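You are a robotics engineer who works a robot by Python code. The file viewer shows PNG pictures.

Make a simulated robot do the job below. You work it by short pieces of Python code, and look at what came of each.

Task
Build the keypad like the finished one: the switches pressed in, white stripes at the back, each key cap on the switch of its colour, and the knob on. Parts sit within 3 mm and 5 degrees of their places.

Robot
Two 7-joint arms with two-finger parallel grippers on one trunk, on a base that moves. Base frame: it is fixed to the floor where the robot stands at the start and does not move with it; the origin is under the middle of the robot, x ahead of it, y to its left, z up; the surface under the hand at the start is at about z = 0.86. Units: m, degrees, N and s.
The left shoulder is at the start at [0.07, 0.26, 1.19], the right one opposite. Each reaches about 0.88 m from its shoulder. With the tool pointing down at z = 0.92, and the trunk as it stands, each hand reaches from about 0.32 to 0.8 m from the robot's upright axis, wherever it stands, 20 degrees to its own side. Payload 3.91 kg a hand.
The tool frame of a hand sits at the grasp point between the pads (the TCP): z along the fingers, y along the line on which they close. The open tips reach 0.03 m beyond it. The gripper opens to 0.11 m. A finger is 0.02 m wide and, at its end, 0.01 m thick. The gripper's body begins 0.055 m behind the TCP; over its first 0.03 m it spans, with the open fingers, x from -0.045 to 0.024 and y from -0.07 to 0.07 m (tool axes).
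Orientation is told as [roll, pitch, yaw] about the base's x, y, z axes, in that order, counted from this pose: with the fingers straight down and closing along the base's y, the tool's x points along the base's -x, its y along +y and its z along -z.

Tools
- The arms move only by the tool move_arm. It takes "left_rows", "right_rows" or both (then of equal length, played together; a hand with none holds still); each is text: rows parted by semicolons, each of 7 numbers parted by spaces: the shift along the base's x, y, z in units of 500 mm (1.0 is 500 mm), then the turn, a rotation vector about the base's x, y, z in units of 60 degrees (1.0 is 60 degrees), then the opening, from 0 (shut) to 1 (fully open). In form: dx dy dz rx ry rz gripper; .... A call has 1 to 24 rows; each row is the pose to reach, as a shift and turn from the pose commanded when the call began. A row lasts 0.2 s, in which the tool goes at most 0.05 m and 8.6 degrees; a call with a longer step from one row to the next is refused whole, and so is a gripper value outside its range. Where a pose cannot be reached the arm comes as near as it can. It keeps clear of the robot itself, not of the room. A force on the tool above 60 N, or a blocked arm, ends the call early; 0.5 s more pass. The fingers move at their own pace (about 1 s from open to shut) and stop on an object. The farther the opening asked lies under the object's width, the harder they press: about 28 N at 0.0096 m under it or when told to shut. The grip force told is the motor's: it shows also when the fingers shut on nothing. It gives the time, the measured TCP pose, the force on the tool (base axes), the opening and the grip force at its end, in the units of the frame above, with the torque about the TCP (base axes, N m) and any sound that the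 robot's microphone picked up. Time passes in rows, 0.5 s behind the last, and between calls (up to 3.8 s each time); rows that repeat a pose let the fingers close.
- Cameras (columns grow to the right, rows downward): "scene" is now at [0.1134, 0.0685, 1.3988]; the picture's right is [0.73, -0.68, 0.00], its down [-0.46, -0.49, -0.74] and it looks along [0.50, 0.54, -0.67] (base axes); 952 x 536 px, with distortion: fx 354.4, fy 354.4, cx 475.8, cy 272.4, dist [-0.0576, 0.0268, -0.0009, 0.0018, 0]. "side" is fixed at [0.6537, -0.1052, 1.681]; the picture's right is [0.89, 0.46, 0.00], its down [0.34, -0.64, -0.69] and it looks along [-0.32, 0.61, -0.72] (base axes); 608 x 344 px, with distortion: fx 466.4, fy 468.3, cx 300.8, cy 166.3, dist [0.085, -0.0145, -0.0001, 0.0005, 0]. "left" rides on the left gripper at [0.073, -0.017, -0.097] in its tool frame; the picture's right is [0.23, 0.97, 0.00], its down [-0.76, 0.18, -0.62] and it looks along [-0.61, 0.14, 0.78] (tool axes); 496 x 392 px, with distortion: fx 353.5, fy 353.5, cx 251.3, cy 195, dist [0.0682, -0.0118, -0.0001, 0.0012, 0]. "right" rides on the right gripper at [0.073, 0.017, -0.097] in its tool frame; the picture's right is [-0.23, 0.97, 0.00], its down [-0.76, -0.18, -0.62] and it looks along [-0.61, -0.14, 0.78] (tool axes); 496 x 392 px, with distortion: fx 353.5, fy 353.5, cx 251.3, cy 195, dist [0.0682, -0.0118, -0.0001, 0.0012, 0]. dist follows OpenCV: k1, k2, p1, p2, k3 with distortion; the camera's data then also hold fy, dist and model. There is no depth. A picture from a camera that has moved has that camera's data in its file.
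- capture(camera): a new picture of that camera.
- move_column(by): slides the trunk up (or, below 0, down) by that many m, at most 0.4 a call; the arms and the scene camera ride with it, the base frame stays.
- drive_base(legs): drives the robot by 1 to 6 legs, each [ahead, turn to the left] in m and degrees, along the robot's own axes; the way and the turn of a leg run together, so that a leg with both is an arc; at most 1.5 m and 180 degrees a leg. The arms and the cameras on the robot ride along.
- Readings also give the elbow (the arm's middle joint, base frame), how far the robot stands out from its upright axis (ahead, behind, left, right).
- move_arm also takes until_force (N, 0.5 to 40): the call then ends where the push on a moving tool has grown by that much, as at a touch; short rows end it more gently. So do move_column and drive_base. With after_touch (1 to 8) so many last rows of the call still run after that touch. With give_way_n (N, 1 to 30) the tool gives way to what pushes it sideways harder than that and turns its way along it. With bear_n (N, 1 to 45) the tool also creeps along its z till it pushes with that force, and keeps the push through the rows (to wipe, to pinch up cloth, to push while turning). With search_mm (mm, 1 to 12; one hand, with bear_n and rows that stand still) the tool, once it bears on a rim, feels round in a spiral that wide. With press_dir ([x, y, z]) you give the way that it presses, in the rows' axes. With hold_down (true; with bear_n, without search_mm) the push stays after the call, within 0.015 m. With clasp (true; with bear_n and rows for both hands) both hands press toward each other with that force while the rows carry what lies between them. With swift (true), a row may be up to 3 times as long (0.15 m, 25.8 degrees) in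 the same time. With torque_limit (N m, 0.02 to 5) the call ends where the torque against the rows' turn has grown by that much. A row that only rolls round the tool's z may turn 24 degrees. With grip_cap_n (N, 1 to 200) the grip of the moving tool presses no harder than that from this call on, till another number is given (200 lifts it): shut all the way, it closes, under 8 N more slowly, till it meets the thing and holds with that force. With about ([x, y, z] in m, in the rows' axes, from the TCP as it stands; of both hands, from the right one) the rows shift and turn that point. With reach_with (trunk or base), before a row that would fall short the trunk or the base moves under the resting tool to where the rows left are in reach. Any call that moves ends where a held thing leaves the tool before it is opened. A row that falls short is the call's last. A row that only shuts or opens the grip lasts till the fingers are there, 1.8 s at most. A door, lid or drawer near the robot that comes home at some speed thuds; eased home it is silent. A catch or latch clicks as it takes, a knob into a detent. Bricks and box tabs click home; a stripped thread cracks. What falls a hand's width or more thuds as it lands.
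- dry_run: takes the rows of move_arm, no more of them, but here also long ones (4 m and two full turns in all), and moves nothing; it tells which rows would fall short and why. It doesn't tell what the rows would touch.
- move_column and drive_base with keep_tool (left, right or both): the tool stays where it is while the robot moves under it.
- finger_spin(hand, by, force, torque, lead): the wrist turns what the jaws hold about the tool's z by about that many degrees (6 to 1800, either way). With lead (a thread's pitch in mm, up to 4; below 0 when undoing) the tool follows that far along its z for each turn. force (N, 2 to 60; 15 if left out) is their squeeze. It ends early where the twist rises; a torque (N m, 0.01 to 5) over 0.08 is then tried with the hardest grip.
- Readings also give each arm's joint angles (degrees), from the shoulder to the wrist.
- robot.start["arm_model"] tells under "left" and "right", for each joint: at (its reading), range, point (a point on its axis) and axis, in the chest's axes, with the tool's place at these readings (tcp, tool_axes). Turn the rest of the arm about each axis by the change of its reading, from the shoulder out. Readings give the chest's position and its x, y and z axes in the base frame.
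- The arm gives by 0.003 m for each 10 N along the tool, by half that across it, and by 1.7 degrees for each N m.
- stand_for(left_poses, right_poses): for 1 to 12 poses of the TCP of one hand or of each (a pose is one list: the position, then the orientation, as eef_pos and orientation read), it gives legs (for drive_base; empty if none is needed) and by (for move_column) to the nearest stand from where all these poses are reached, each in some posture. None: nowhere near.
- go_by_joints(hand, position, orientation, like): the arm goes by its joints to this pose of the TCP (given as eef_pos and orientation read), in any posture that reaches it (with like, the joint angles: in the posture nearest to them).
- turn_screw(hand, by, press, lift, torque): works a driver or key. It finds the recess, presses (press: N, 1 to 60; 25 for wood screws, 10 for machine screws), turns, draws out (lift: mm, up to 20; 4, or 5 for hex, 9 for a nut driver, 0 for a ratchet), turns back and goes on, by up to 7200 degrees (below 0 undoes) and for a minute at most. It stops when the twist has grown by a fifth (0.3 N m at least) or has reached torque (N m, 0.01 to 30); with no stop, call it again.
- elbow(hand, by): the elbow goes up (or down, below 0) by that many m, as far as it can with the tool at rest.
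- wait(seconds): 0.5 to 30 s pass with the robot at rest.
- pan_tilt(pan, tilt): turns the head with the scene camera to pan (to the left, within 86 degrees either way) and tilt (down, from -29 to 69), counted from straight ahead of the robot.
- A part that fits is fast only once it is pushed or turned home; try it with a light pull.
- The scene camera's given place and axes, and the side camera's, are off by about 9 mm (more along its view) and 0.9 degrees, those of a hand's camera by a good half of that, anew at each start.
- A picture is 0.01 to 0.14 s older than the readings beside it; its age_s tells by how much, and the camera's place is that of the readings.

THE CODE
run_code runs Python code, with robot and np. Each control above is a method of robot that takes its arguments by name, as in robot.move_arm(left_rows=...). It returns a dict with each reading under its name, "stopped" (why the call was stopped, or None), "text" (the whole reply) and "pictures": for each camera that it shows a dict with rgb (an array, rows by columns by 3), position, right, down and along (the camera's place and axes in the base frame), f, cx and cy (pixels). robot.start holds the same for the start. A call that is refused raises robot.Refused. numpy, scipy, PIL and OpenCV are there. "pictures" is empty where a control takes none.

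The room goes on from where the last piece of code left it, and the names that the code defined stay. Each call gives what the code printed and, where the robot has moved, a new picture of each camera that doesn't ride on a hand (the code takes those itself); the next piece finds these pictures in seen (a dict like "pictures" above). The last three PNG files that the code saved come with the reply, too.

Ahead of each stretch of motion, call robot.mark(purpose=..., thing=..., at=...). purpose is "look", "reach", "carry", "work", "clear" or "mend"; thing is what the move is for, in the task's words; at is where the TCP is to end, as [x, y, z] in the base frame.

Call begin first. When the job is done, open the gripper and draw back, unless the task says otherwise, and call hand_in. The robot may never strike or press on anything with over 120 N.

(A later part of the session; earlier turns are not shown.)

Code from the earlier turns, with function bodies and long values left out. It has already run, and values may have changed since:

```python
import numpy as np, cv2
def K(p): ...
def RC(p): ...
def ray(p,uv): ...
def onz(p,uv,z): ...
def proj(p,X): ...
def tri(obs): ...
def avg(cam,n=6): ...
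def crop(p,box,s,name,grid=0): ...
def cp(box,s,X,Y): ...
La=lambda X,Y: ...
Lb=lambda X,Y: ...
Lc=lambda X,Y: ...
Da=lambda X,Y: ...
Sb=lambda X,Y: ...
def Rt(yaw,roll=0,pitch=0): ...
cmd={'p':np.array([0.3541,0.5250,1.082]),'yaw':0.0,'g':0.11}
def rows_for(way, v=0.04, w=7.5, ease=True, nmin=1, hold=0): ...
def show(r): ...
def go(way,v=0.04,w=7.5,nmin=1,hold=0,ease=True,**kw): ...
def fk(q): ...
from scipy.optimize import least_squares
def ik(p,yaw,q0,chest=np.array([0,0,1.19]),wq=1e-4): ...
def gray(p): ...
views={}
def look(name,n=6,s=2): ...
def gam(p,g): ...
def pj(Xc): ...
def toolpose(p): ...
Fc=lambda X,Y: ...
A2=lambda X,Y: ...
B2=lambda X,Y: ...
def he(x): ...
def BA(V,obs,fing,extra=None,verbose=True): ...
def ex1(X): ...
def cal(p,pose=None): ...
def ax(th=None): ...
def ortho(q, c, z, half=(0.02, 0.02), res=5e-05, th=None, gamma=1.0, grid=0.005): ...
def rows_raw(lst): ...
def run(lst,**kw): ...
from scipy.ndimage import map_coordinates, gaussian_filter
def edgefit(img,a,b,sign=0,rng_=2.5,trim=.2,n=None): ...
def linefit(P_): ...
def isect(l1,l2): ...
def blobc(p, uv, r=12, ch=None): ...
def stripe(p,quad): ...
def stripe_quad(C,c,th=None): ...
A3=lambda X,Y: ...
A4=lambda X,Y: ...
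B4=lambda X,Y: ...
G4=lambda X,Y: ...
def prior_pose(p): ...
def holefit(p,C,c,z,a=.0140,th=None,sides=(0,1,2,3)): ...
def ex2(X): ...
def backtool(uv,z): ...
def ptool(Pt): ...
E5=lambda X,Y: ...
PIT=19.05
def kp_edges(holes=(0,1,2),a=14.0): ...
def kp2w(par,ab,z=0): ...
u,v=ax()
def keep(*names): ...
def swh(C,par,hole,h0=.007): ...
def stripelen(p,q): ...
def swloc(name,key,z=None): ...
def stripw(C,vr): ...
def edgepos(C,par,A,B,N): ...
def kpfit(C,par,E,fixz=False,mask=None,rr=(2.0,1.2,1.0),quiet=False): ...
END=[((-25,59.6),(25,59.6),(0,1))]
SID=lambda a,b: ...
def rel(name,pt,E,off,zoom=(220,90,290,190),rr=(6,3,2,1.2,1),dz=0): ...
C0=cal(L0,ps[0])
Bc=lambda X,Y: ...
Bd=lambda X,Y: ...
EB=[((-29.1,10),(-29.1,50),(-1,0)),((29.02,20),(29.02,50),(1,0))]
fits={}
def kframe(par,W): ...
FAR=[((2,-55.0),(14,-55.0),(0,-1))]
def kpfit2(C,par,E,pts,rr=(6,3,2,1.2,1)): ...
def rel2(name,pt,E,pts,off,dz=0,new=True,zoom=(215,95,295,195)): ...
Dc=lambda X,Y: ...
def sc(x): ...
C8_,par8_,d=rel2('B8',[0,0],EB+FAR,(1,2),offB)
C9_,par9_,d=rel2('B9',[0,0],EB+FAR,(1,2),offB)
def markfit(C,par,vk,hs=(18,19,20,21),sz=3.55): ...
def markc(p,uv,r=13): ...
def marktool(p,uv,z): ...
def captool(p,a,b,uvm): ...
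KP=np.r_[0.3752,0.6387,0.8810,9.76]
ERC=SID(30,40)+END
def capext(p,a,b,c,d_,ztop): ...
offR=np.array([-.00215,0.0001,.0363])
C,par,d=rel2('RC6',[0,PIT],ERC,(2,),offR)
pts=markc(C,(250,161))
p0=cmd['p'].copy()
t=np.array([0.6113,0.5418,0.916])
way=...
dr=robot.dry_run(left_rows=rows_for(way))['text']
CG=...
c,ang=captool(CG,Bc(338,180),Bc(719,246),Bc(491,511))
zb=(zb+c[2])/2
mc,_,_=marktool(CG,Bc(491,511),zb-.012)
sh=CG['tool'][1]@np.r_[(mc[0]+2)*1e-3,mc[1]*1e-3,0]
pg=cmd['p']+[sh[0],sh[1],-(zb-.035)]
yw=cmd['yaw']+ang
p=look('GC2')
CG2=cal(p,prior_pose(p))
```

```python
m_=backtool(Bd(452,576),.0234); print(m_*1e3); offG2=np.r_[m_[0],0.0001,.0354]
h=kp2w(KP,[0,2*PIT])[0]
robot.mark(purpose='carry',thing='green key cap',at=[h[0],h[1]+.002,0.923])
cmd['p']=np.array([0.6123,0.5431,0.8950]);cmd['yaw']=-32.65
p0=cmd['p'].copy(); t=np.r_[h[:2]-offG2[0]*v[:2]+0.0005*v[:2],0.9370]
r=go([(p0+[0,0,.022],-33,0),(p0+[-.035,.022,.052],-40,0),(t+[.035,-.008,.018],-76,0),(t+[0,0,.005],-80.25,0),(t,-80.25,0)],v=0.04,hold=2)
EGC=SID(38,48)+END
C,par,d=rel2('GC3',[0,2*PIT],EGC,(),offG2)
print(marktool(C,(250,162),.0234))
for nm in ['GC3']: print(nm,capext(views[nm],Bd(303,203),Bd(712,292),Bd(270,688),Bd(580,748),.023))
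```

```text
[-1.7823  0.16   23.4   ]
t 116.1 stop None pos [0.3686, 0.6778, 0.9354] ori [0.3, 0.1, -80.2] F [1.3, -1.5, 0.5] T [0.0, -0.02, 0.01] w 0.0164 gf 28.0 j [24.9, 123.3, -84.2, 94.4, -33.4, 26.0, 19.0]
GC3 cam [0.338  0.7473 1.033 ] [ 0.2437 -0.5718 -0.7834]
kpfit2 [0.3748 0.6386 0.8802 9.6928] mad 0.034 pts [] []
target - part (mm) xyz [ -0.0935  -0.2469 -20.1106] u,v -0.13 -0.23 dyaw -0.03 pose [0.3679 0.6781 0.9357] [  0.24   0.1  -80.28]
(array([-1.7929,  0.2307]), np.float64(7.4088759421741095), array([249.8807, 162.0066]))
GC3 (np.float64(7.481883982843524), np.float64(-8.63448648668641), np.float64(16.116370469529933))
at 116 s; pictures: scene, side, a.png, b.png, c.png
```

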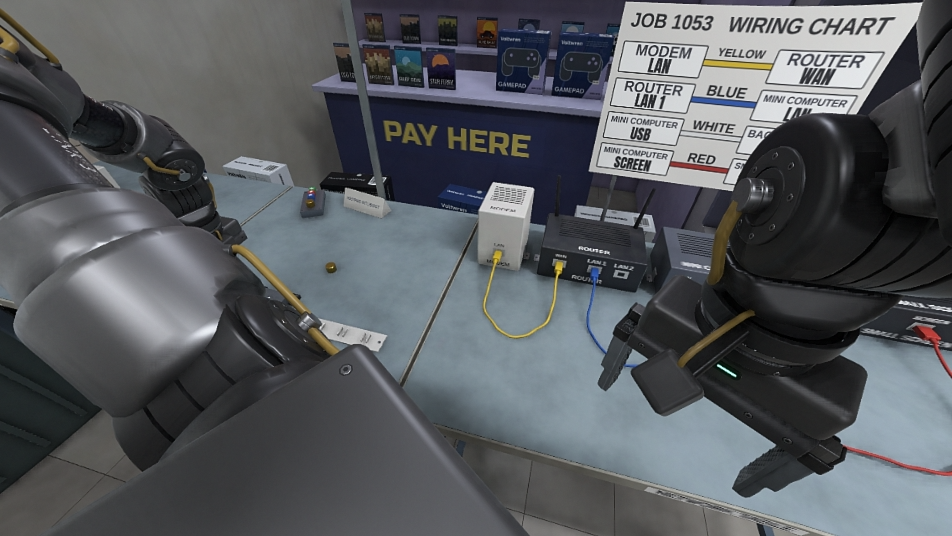

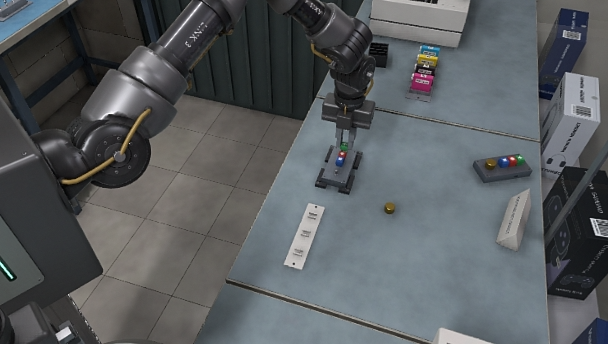

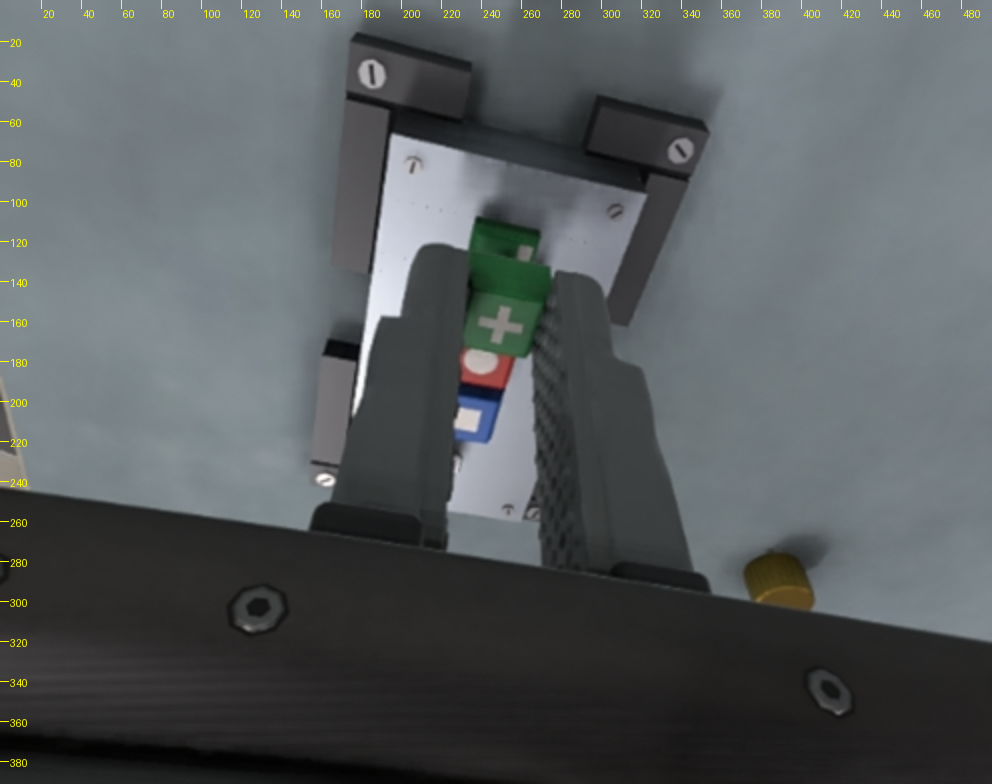

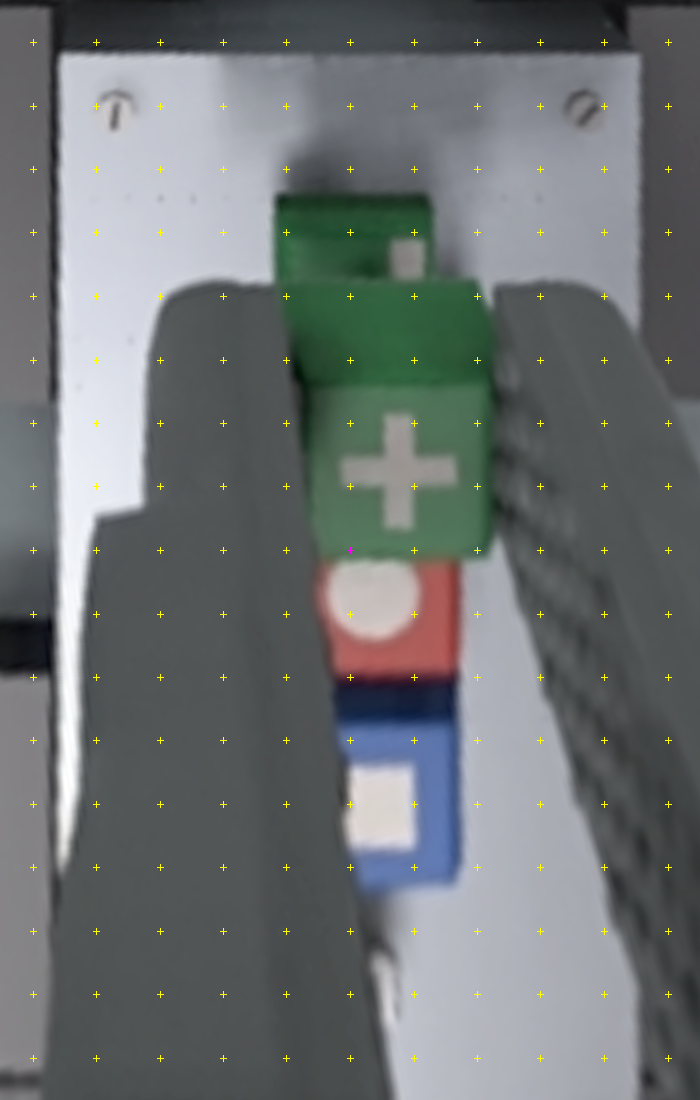

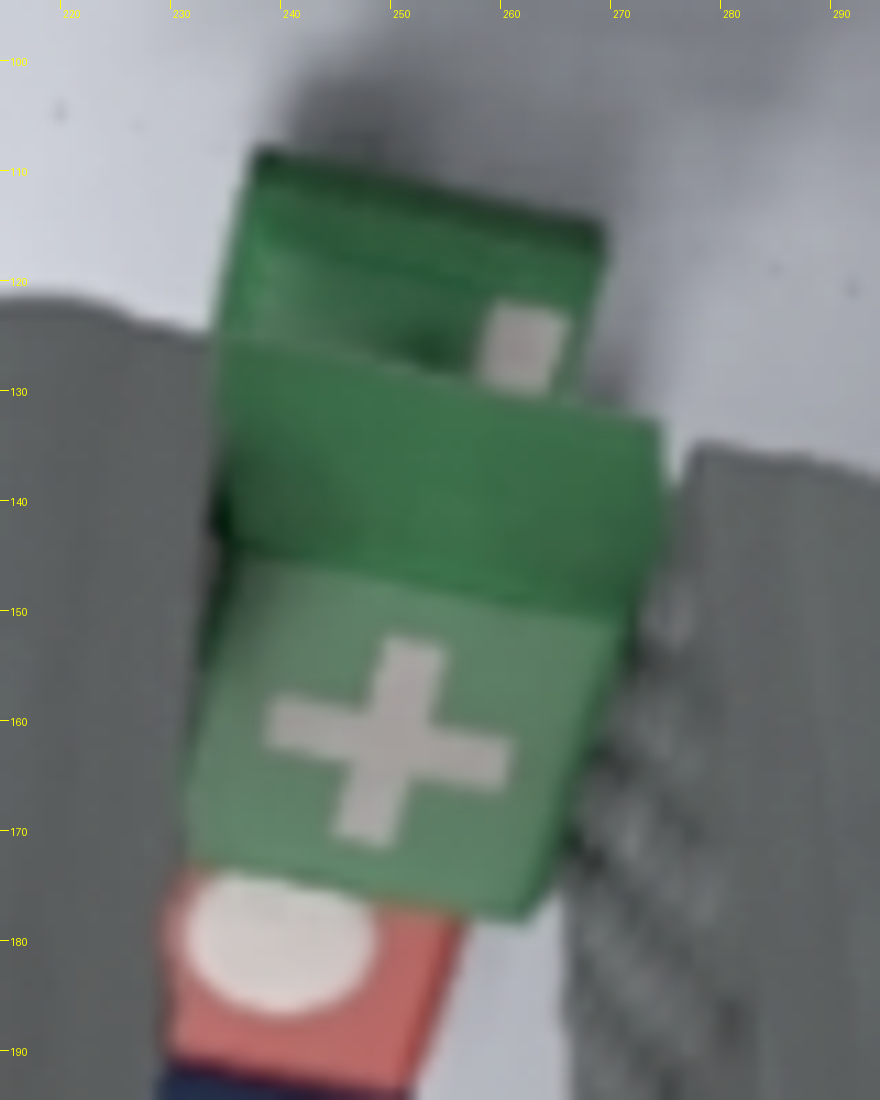

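```python
p0=cmd['p'].copy(); d=np.array([-.0001,-.0001,0])
r=run([(p0+d-[0,0,z*1e-3],-80.25,0) for z in (3,6.5,8.6,9.2)])
C,par,d=rel2('GC4',[0,2*PIT],EGC,(),offG2)
keep('c.png')
```

```text
t 117.2 stop None pos [0.3677, 0.6806, 0.9266] ori [0.3, 0.2, -80.2] F [-0.2, 0.1, -0.9] T [0.04, 0.0, 0.0] w 0.0164 gf 27.9 j [25.4, 122.2, -85.3, 94.1, -32.8, 25.2, 19.1]
   > left joints allow a turn about the tool's z of: [220.0, -170.0]
GC4 cam [0.3377 0.7482 1.0234] [ 0.244  -0.5718 -0.7834]
kpfit2 [0.3746 0.64   0.881  9.6662] mad 0.033 pts [] []
target - part (mm) xyz [  0.3349  -0.771  -10.0489] u,v 0.2 -0.82 dyaw -0.06 pose [0.3673 0.6799 0.9265] [  0.25   0.15 -80.27]
at 117 s; pictures: scene, side, c.png
```

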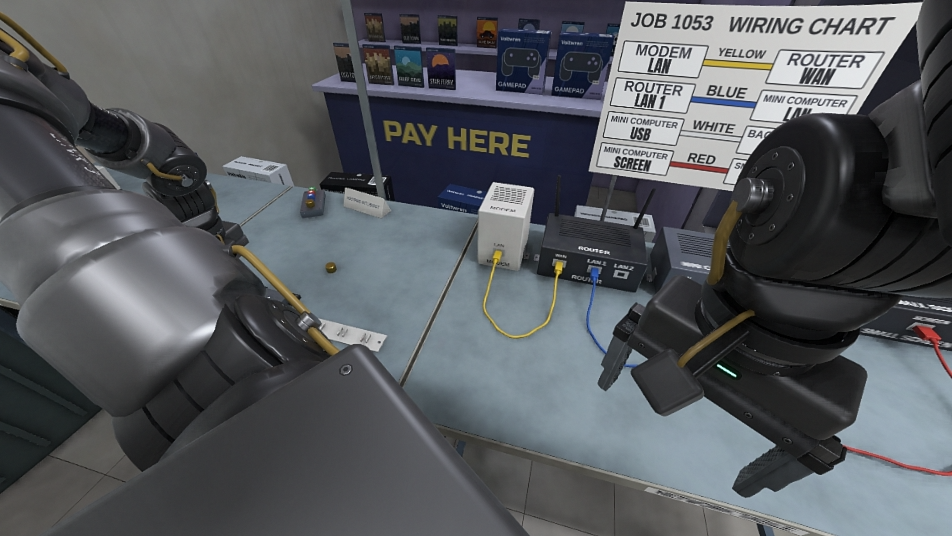

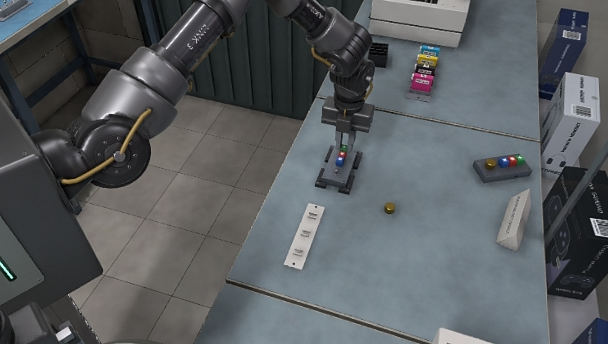

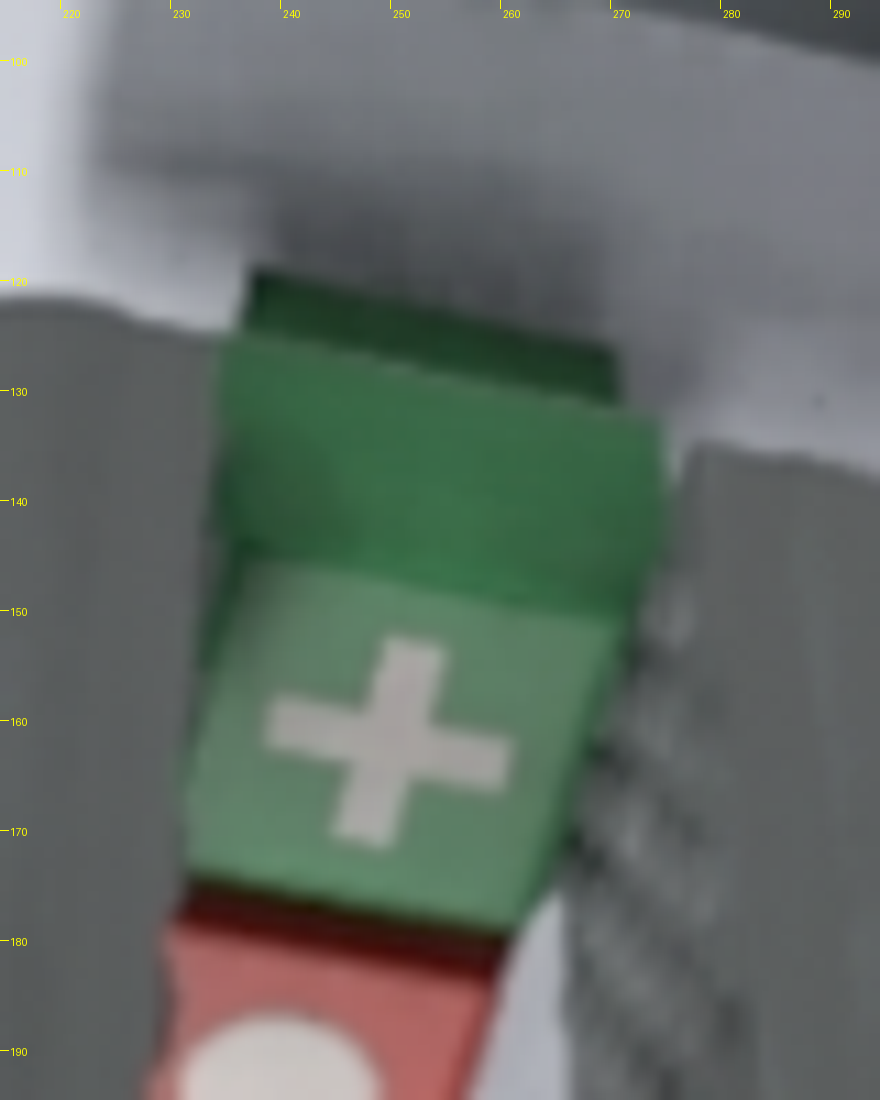

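```python
robot.mark(purpose='work',thing='press the green key cap on',at=[0.3678,0.679,0.9225])
p0=cmd['p'].copy(); d=np.array([.00025,-.0006,0])
r=run([(p0+d-[0,0,z*1e-3],-80.25,0) for z in (.2,1.2,2.2,3.2)])
C,par,d=rel2('GC5',[0,2*PIT],EGC,(),offG2)
if d[2]>-.0083 and np.linalg.norm(d[:2])<.0009:
    r=run([(cmd['p'],-80.25,0)]*5,bear_n=22)
    C,par,d=rel2('GC6',[0,2*PIT],EGC,(),offG2)
    pts=markc(C,(250,162))
    for h in (17,18,19,20): print(h,kframe(par,onz(C,pts.mean(0),par[2]+h*1e-3))-[0,2*PIT,0])
keep('b.png','c.png')
```

```text
t 118.4 stop None pos [0.3676, 0.6783, 0.9234] ori [0.4, 0.2, -80.2] F [1.0, 0.2, 2.0] T [0.02, -0.07, 0.01] w 0.0164 gf 27.7 j [25.6, 121.9, -85.6, 94.1, -32.5, 24.8, 19.2]
   > left joints allow a turn about the tool's z of: [220.0, -170.0]
GC5 cam [0.3375 0.7462 1.0205] [ 0.2476 -0.5707 -0.783 ]
kpfit2 [0.3746 0.6388 0.8806 9.6721] mad 0.032 pts [] []
target - part (mm) xyz [ 0.1184  0.0891 -7.4667] u,v 0.13 0.07 dyaw -0.08 pose [0.3674 0.6779 0.9234] [  0.42   0.16 -80.25]
t 119.5 stop None pos [0.3674, 0.6775, 0.9226] ori [0.7, 0.4, -80.0] F [1.0, 0.4, 20.7] T [0.03, -0.08, 0.02] w 0.0164 gf 28.0 j [25.9, 121.5, -86.0, 93.8, -32.2, 24.4, 19.3]
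   > left_mean force: [0.53, 0.39, 14.39]
   > left joints allow a turn about the tool's z of: [230.0, -170.0]
   > heard: snap
GC6 cam [0.337  0.7466 1.0192] [ 0.2528 -0.5662 -0.7845]
kpfit2 [0.3745 0.6391 0.8807 9.8431] mad 0.03 pts [] []
target - part (mm) xyz [-0.2607  0.1733 -6.1847] u,v -0.23 0.21 dyaw -0.08 pose [0.3674 0.6779 0.9223] [  0.73   0.37 -80.08]
17 [ 0.4192 -1.0404 17.    ]
18 [ 0.2643 -0.4093 18.    ]
19 [ 0.1094  0.2217 19.    ]
20 [-0.0454  0.8528 20.    ]
at 120 s; pictures: scene, side, b.png, c.png
```

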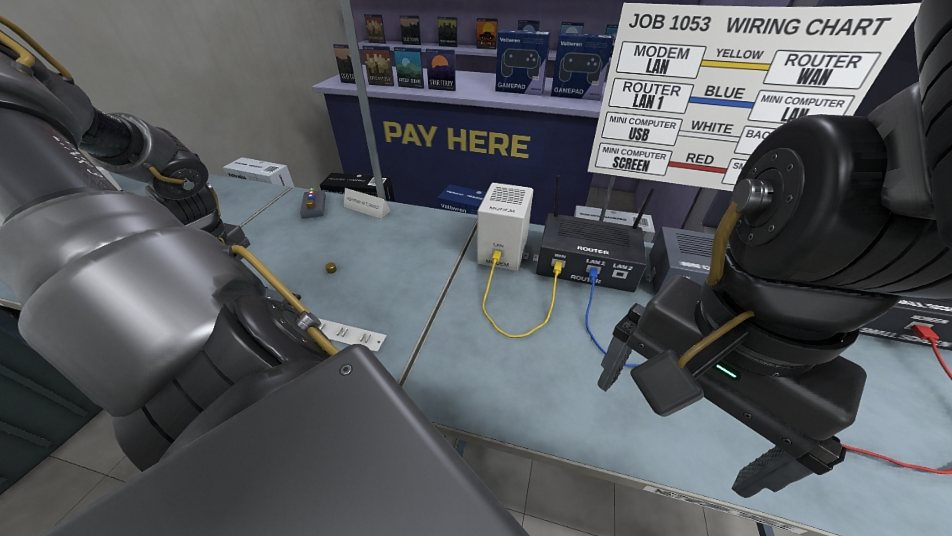

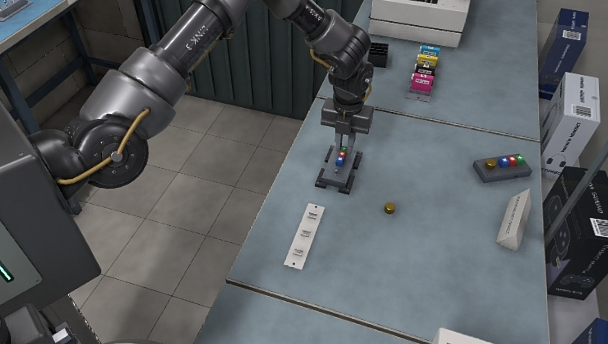

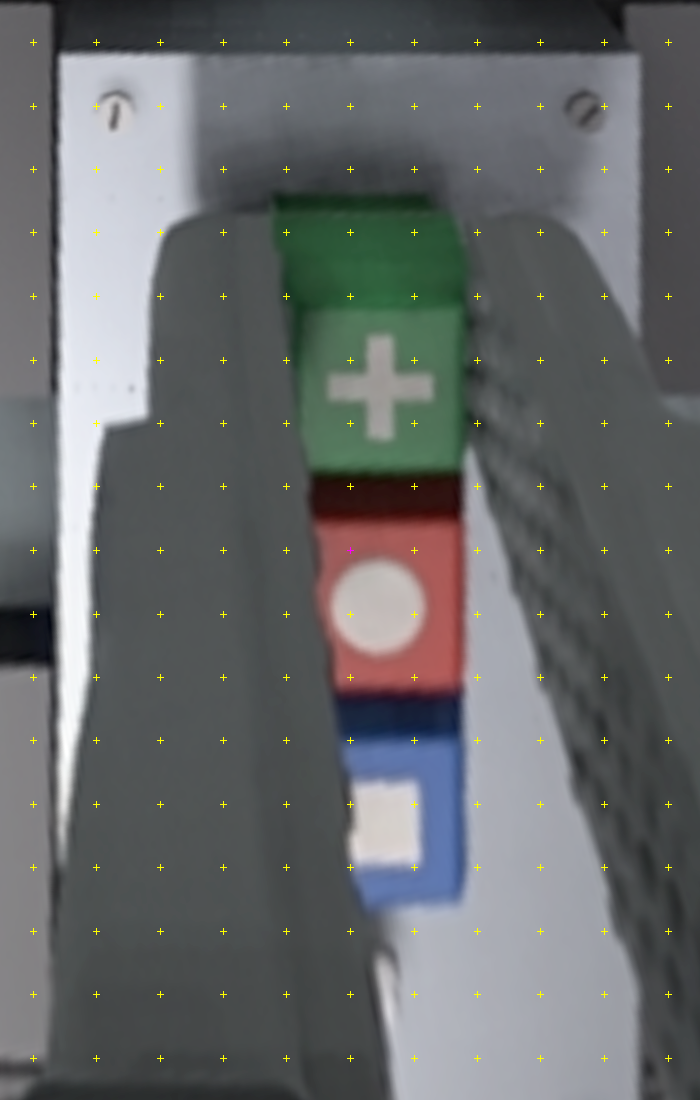

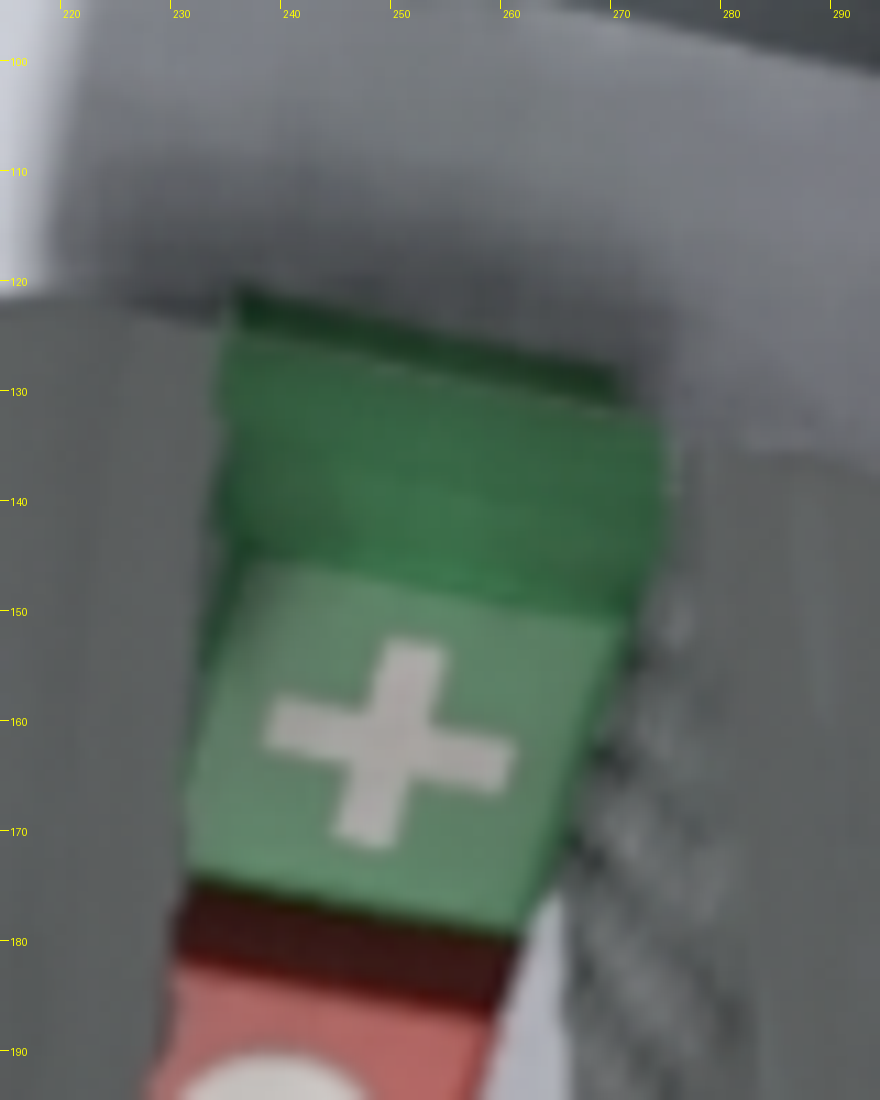

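```python
robot.mark(purpose='clear',thing='green key cap',at=[0.368,0.678,0.95])
r=run([(cmd['p'],-80.25,0)]*3,bear_n=1)
cmd['p']=np.array([0.3677,0.6784,0.9215]);cmd['yaw']=-80.2
p0=cmd['p'].copy()
r=run([(p0+[0,0,.0005],-80.2,.028)])
robot.mark(purpose='reach',thing='knob',at=[0.5245,0.579,0.894])
t=np.array([0.5245,0.5795,0.918])
way=[(p0+[0,0,.018],-80.2,.032),(p0+[.03,-.018,.034],-80.2,.037),(t+[-.03,.018,.028],-80.2,.042),(t+[0,0,.008],-80.2,.042),(t,-80.2,.042)]
r=go(way,v=0.04,hold=1)
p=look('K1'); CK=cal(p,prior_pose(p)); print(CK['tool'][0])
crop(gam(p,.8),(205,85,305,185),10,'c.png',10)
```

```text
t 120.3 stop None pos [0.3675, 0.6778, 0.9226] ori [0.3, 0.2, -80.3] F [0.5, -1.9, 2.8] T [0.02, -0.03, 0.0] w 0.0164 gf 28.1 j [25.6, 121.8, -85.6, 94.0, -32.5, 24.7, 19.2]
   > left_mean force: [0.23, 0.16, 10.19]
   > left joints allow a turn about the tool's z of: [220.0, -170.0]
t 121.1 stop None pos [0.3677, 0.6779, 0.9224] ori [0.3, 0.2, -80.3] F [0.7, -1.3, 0.3] T [-0.02, 0.0, -0.01] w 0.0283 gf 0.0 j [25.6, 121.8, -85.6, 94.0, -32.5, 24.7, 19.2]
   > left joints allow a turn about the tool's z of: [220.0, -170.0]
t 123.2 stop None pos [0.5242, 0.5783, 0.9182] ori [-0.1, 0.1, -80.1] F [-0.6, -0.3, -0.5] T [0.02, 0.01, 0.01] w 0.0421 gf 0.0 j [1.2, 110.4, -39.5, 89.5, -52.1, 20.6, 30.7]
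K1 cam [0.496  0.6462 1.0144] [ 0.2417 -0.5708 -0.7847]
[0.5246 0.5779 0.9177]
at 123 s; pictures: scene, side, a.png, c.png
```

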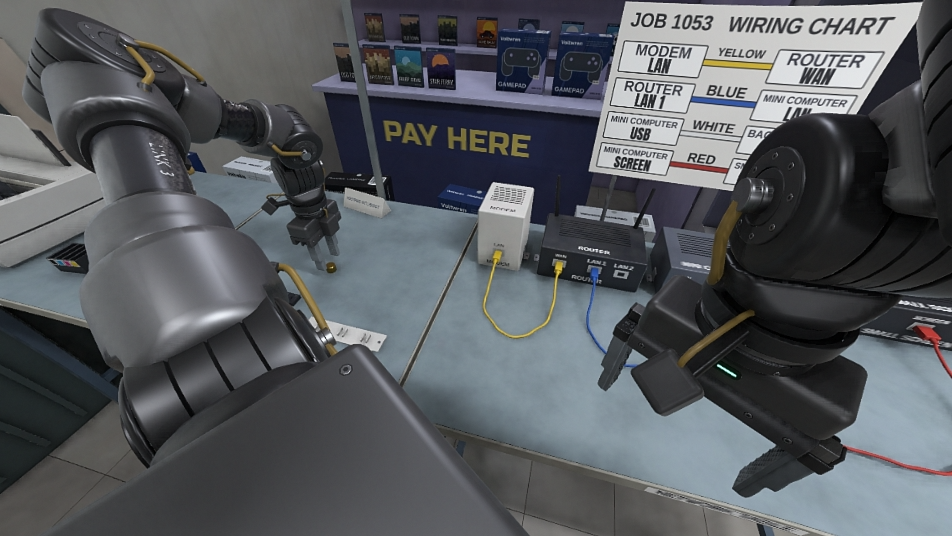

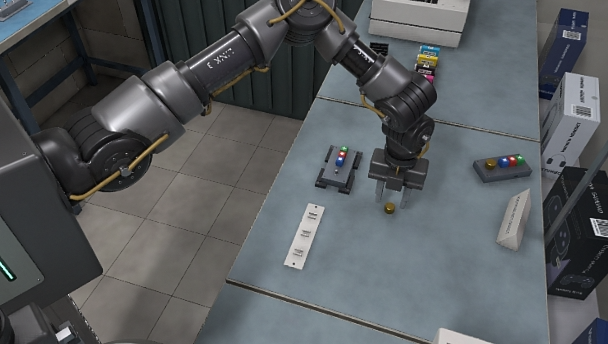

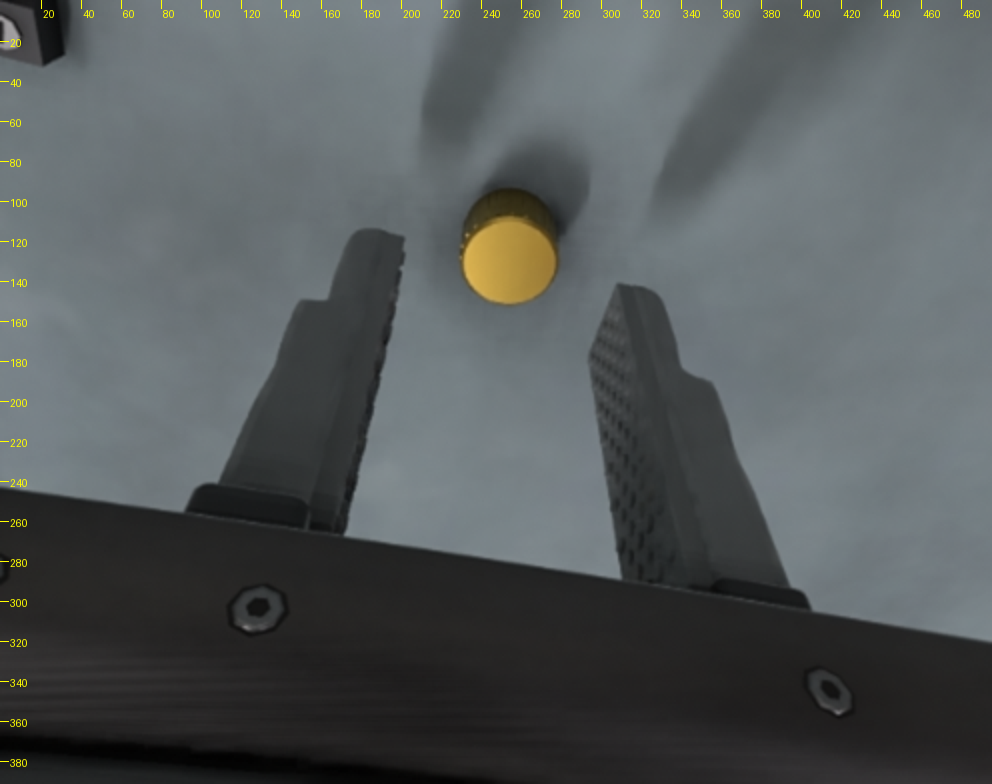

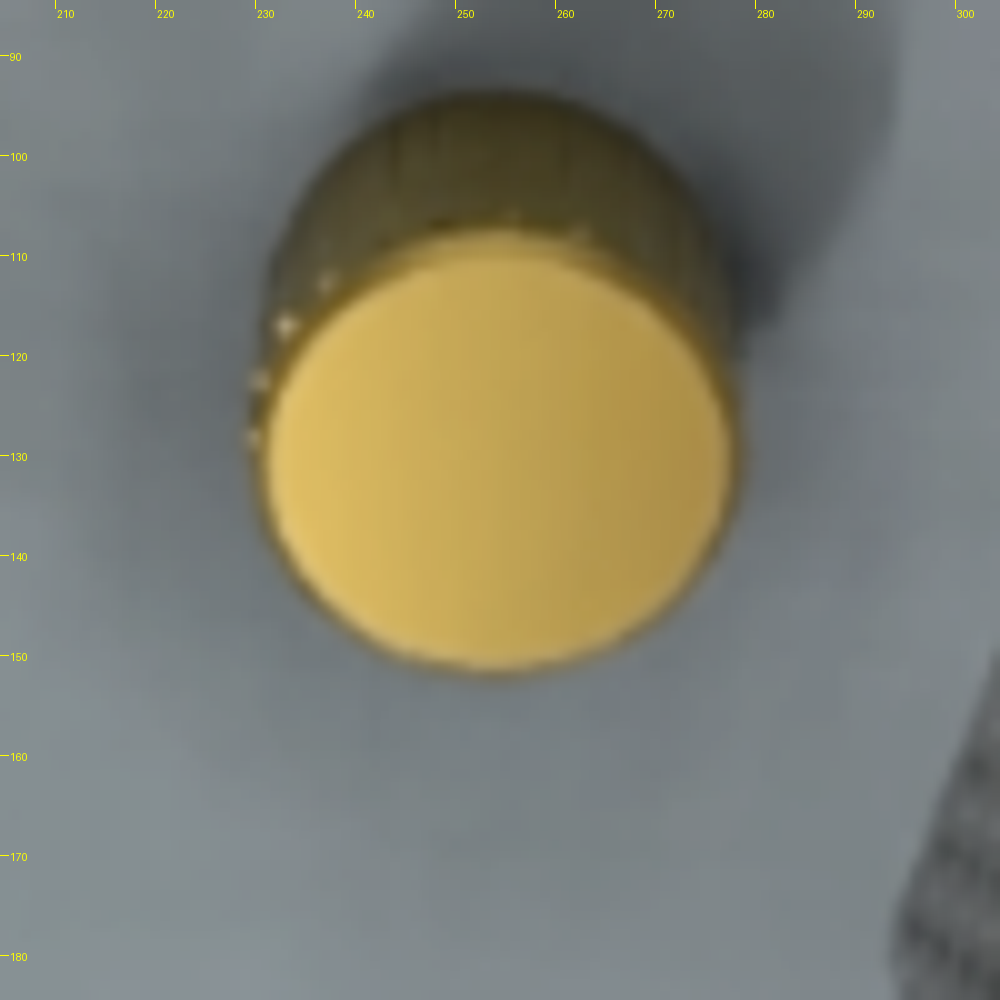

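```python
def circpts(img,c,R,z,angs,rg=2.5):
    out=[]
    for a in np.radians(angs):
        dr=np.array([np.cos(a),np.sin(a),0]); p0_=ptool(np.r_[c,z]+dr*R)[0]; p1_=ptool(np.r_[c,z]+dr*(R+.001))[0]; n=(p1_-p0_)/np.linalg.norm(p1_-p0_)
        off=np.arange(-rg,rg+.01,.1); Q=p0_+off[:,None]*n
        g=np.clip(-np.gradient(map_coordinates(img,[Q[:,1],Q[:,0]],order=3)),0,None); i=g.argmax(); w=np.clip(g-.5*g[i],0,None); w[abs(off-off[i])>1.3]=0
        if w.sum()>0: out.append(p0_+n*(w@off)/w.sum())
    return np.array(out)
def circfit(img,c,R,z,angs,fixR=False):
    c=np.array(c,float)
    for rg in (4,2.5,1.5):
        W=np.array([backtool(q,z)[:2] for q in circpts(img,c,R,z,angs,rg)])
        s=least_squares(lambda x:np.r_[(np.linalg.norm(W*1e3-x[:2],axis=1)-x[2]),(x[2]-R*1e3)*(100 if fixR else 0)],np.r_[c*1e3,R*1e3],loss='soft_l1',f_scale=.1); c=s.x[:2]*1e-3;R=s.x[2]*1e-3
    return c,R,np.median(abs(s.fun))
def yel(p): im=p['rgb'].astype(float); return im[...,0]-im[...,2]
zb=CK['tool'][0][2]-.8585
print(zb,backtool(Bc(500,462),zb-.015)*1e3)
for H_ in (.014,.015,.016):
    ct,Rt_,e=circfit(CK['rgb'][...,0].astype(float),backtool(Bc(500,462),zb-H_)[:2],.0104,zb-H_,np.arange(70,291,5)); print(H_,ct*1e3,Rt_*1e3,e)
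cb,Rb,e=circfit(-CK['rgb'][...,2].astype(float),ct,.011,zb,np.arange(-75,50,4)); print('foot',cb*1e3,Rb*1e3,e)
cb,Rb,e=circfit(-CK['rgb'][...,2].astype(float),ct,.011,zb,np.arange(-75,50,4),True); print('foot',cb*1e3,Rb*1e3,e)
print('sides',backtool(Bc(247,440),zb-.014)*1e3,backtool(Bc(746,460),zb-.014)*1e3)
# the shaft in the keypad's frame
def shaft_uv(C,par):
    g=proj(C,kp2w(par,[0.1,-33.5],12))[0]; m=C['rgb'].astype(float).mean(2); x0,y0=int(g[0])-6,int(g[1])-6
    big=cv2.resize(m[y0:y0+13,x0:x0+13],None,fx=8,fy=8,interpolation=cv2.INTER_CUBIC); b=(big>big[52,52]*.9).astype(np.uint8); n,lab=cv2.connectedComponents(b); ys,xs=np.nonzero(lab==lab[52,52]); return np.array([(xs.mean()+.5)/8-.5+x0,(ys.mean()+.5)/8-.5+y0])
CB3_=cal(views['B3'],prior_pose(views['B3'])); pB3=kpfit2(CB3_,KP,EB+FAR,(1,2))
for nm,(Cq,pq) in [('L8',fits['L8']),('L9',fits['L9']),('L6',fits['L6']),('L5',fits['L5']),('B9',(C9_,par9_)),('B8',(C8_,par8_)),('B3',(CB3_,pB3))]:
    uv=shaft_uv(Cq,pq); print(nm,[kframe(pq,onz(Cq,uv,pq[2]+h*1e-3))[:2].round(2) for h in (11,12,13)])
pq=kpfit(C0,KP,kp_edges(),fixz=True,quiet=True); print('L0',[kframe(pq,onz(C0,Lb(413,540),pq[2]+h*1e-3))[:2].round(2) for h in (11,12,13)])
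```

```text
0.05918671980240431 [ 1.6873  1.3333 44.1867]
0.014 [0.707  1.4301] 10.34902017727756 0.03596151477203513
0.015 [1.2315 1.3019] 10.276715334963564 0.035751624800578696
0.016 [1.7561 1.1737] 10.204409714135258 0.03554099166262592
foot [1.7281 1.2247] 10.896678824625994 0.026261497357962682
foot [1.6089 1.2544] 10.999966369142918 0.02351109396713369
sides [-0.4506 -9.8392 45.1867] [ 3.8575 12.2019 45.1867]
kpfit2 [0.3757 0.6392 0.8812 9.7716] mad 0.047 pts [0.033  0.0787] [-0.0471 -0.0518]
L8 [array([  0.33, -34.64]), array([  0.16, -33.7 ]), array([ -0.01, -32.75])]
L9 [array([  0.39, -34.55]), array([  0.21, -33.61]), array([  0.03, -32.67])]
L6 [array([  0.31, -34.43]), array([  0.17, -33.55]), array([  0.03, -32.68])]
L5 [array([  0.48, -34.04]), array([  0.36, -33.32]), array([  0.24, -32.59])]
B9 [array([  0.11, -33.94]), array([  0.  , -33.23]), array([ -0.1 , -32.53])]
B8 [array([  0.2 , -34.26]), array([  0.08, -33.39]), array([ -0.05, -32.52])]
B3 [array([  0.19, -34.2 ]), array([  0.05, -33.39]), array([ -0.08, -32.58])]
L0 [array([  0.54, -32.79]), array([  0.13, -33.06]), array([ -0.28, -33.34])]
at 123 s; pictures: none, as the robot has not moved
```

```python
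pg=cmd['p']+[0.0009,0.0017,-0.0230]; yw=cmd['yaw']
r=run([(pg+[0,0,.013],yw,.038),(pg+[0,0,.005],yw,.034),(pg+[0,0,.001],yw,.031),(pg,yw,.029),(pg,yw,0)])
p=look('K2'); CK2=cal(p,prior_pose(p)); print(CK2['tool'][0])
crop(gam(p,.8),(205,105,305,205),10,'c.png',10)
for z in (.019,.020,.021,.022):
    ct,Rt_,e=circfit(p['rgb'][...,0].astype(float),[0,0],.0102,z,np.r_[np.arange(120,241,5),np.arange(-60,61,5)]); print(z,ct*1e3,Rt_*1e3,e)
ct,Rt_,e=circfit(CK['rgb'][...,0].astype(float),[.0017,.0012],.0102,zb-.016,np.r_[np.arange(120,241,5),np.arange(-60,61,5)]); print('hover',ct*1e3,Rt_*1e3,e)
keep('c.png')
```

```text
t 124.7 stop None pos [0.5256, 0.5802, 0.8949] ori [0.3, 0.1, -80.1] F [0.5, 0.0, 0.0] T [0.0, 0.0, -0.02] w 0.0205 gf 27.8 j [0.3, 107.7, -39.6, 88.3, -50.9, 18.5, 30.2]
   > left joints allow a turn about the tool's z of: [250.0, -150.0]
K2 cam [0.495  0.6489 0.9909] [ 0.2464 -0.5709 -0.7832]
[0.5251 0.5802 0.8944]
0.019 [ 1.2048 -0.3407] 10.622892556248889 0.13857683061373116
0.02 [ 0.5676 -0.197 ] 10.714353148729769 0.14002841722111015
0.021 [-0.0697 -0.0524] 10.805857622037296 0.1426990272948192
0.022 [-0.7083  0.0945] 10.897525687290859 0.140335340962908
hover [1.743  1.1627] 10.19549830167121 0.04791258198557102
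at 125 s; pictures: scene, side, c.png
```

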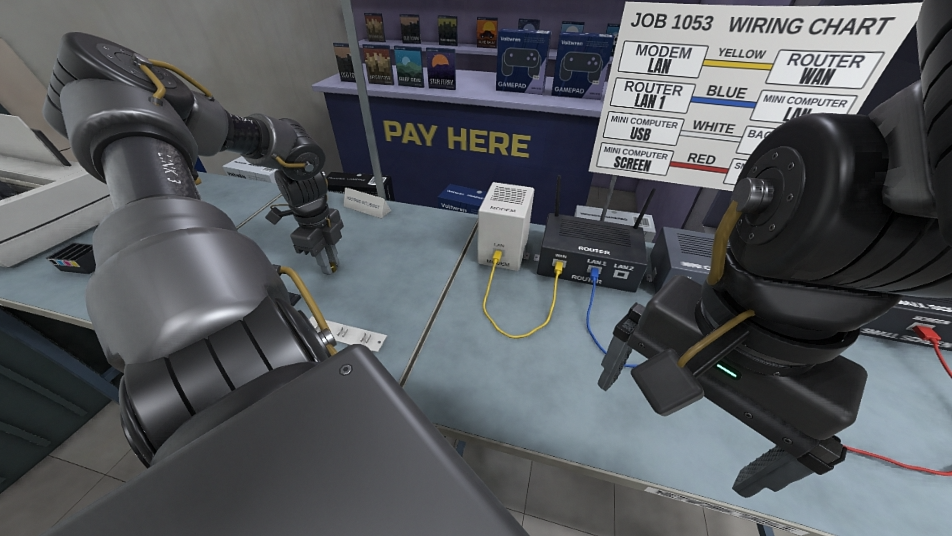

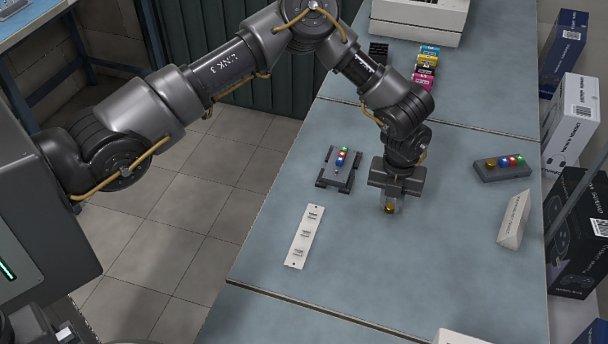

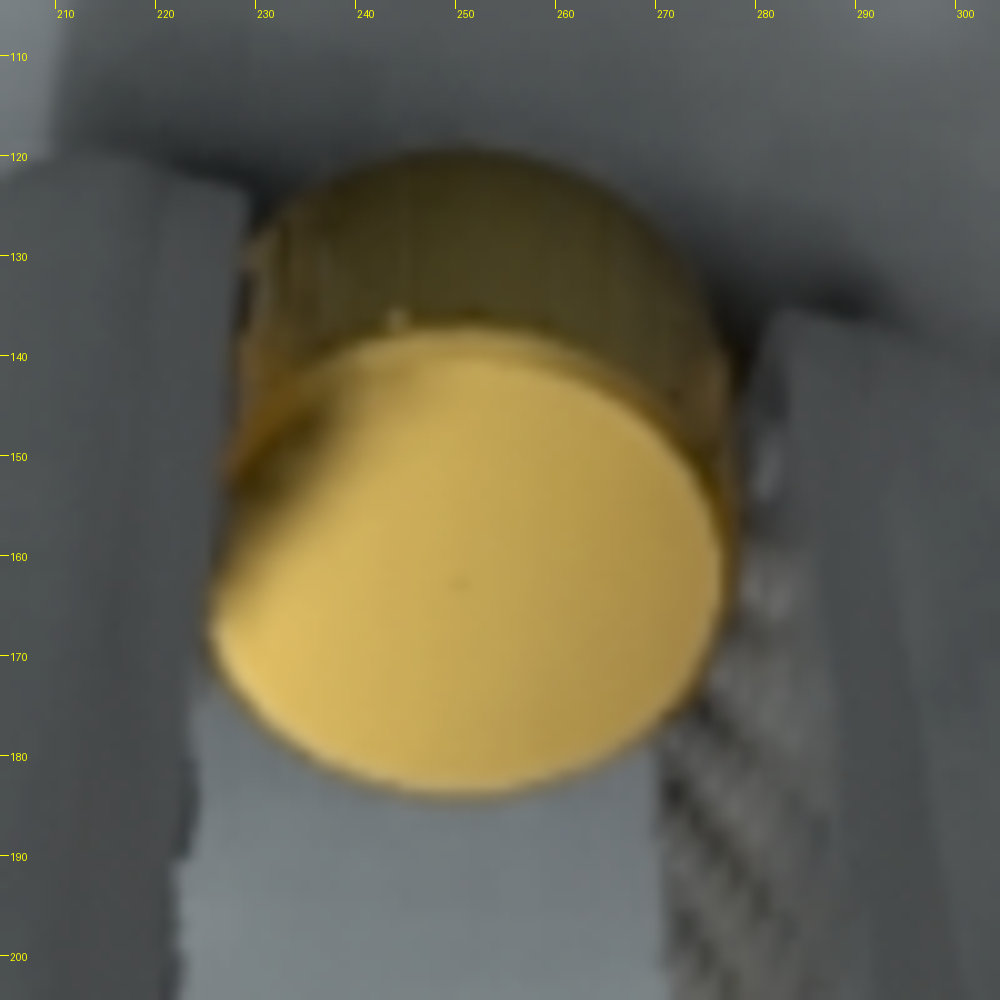

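```python
for z in (.0195,.0202,.021):
    ct,Rt_,e=circfit(CK2['rgb'][...,0].astype(float),[0,0],.0102,z,np.arange(75,241,5)); print(z,ct*1e3,Rt_*1e3,e,backtool(Bd(458,583),z)*1e3)
ct,Rt_,e=circfit(CK['rgb'][...,0].astype(float),[.0017,.0012],.0102,zb-.016,np.arange(75,241,5)); print('hover',ct*1e3,Rt_*1e3,e)
cb,Rb,e=circfit(-CK2['rgb'][...,2].astype(float),[0,0],.011,.0362,np.arange(-45,45,3),True); print('foot',cb*1e3,Rb*1e3,e)
offK=np.array([-.0002,0.0001,.0362])
h=kp2w(KP,[0,-33.05])[0]
robot.mark(purpose='carry',thing='knob',at=[h[0],h[1],0.919])
cmd['p']=np.array([0.5253,0.5803,0.8945]);cmd['yaw']=-80.15
p0=cmd['p'].copy(); t=np.r_[h[:2],0.9365]
r=go([(p0+[0,0,.022],-80.2,0),(p0+[-.03,.006,.048],-80.2,0),(t+[.03,-.005,.012],-80.2,0),(t+[0,0,.004],-80.2,0),(t,-80.2,0)],v=0.04,hold=2)
p=look('K3')
```

```text
0.0195 [0.4592 0.0236] 10.291814941986397 0.02864739696278562 [ 0.4468 -0.0829 19.5   ]
0.0202 [0.0101 0.1246] 10.353158378842195 0.028847310273000915 [-0.0023  0.0174 20.2   ]
0.021 [-0.503   0.2401] 10.423282610853006 0.029062226866914287 [-0.5155  0.1322 21.    ]
hover [1.8088 1.1382] 10.247847299247889 0.034081171684993805
foot [-0.1192  0.1126] 11.00000018848873 0.028843071495980865
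t 126.7 stop None pos [0.3789, 0.6076, 0.9381] ori [0.3, 0.2, -80.1] F [-0.5, -0.2, 0.1] T [0.04, -0.05, -0.02] w 0.0204 gf 28.0 j [24.7, 125.4, -77.2, 108.3, -36.8, 17.4, 27.9]
K3 cam [0.3496 0.6762 1.0345] [ 0.2463 -0.5711 -0.783 ]
at 127 s; pictures: scene, side, a.png
```

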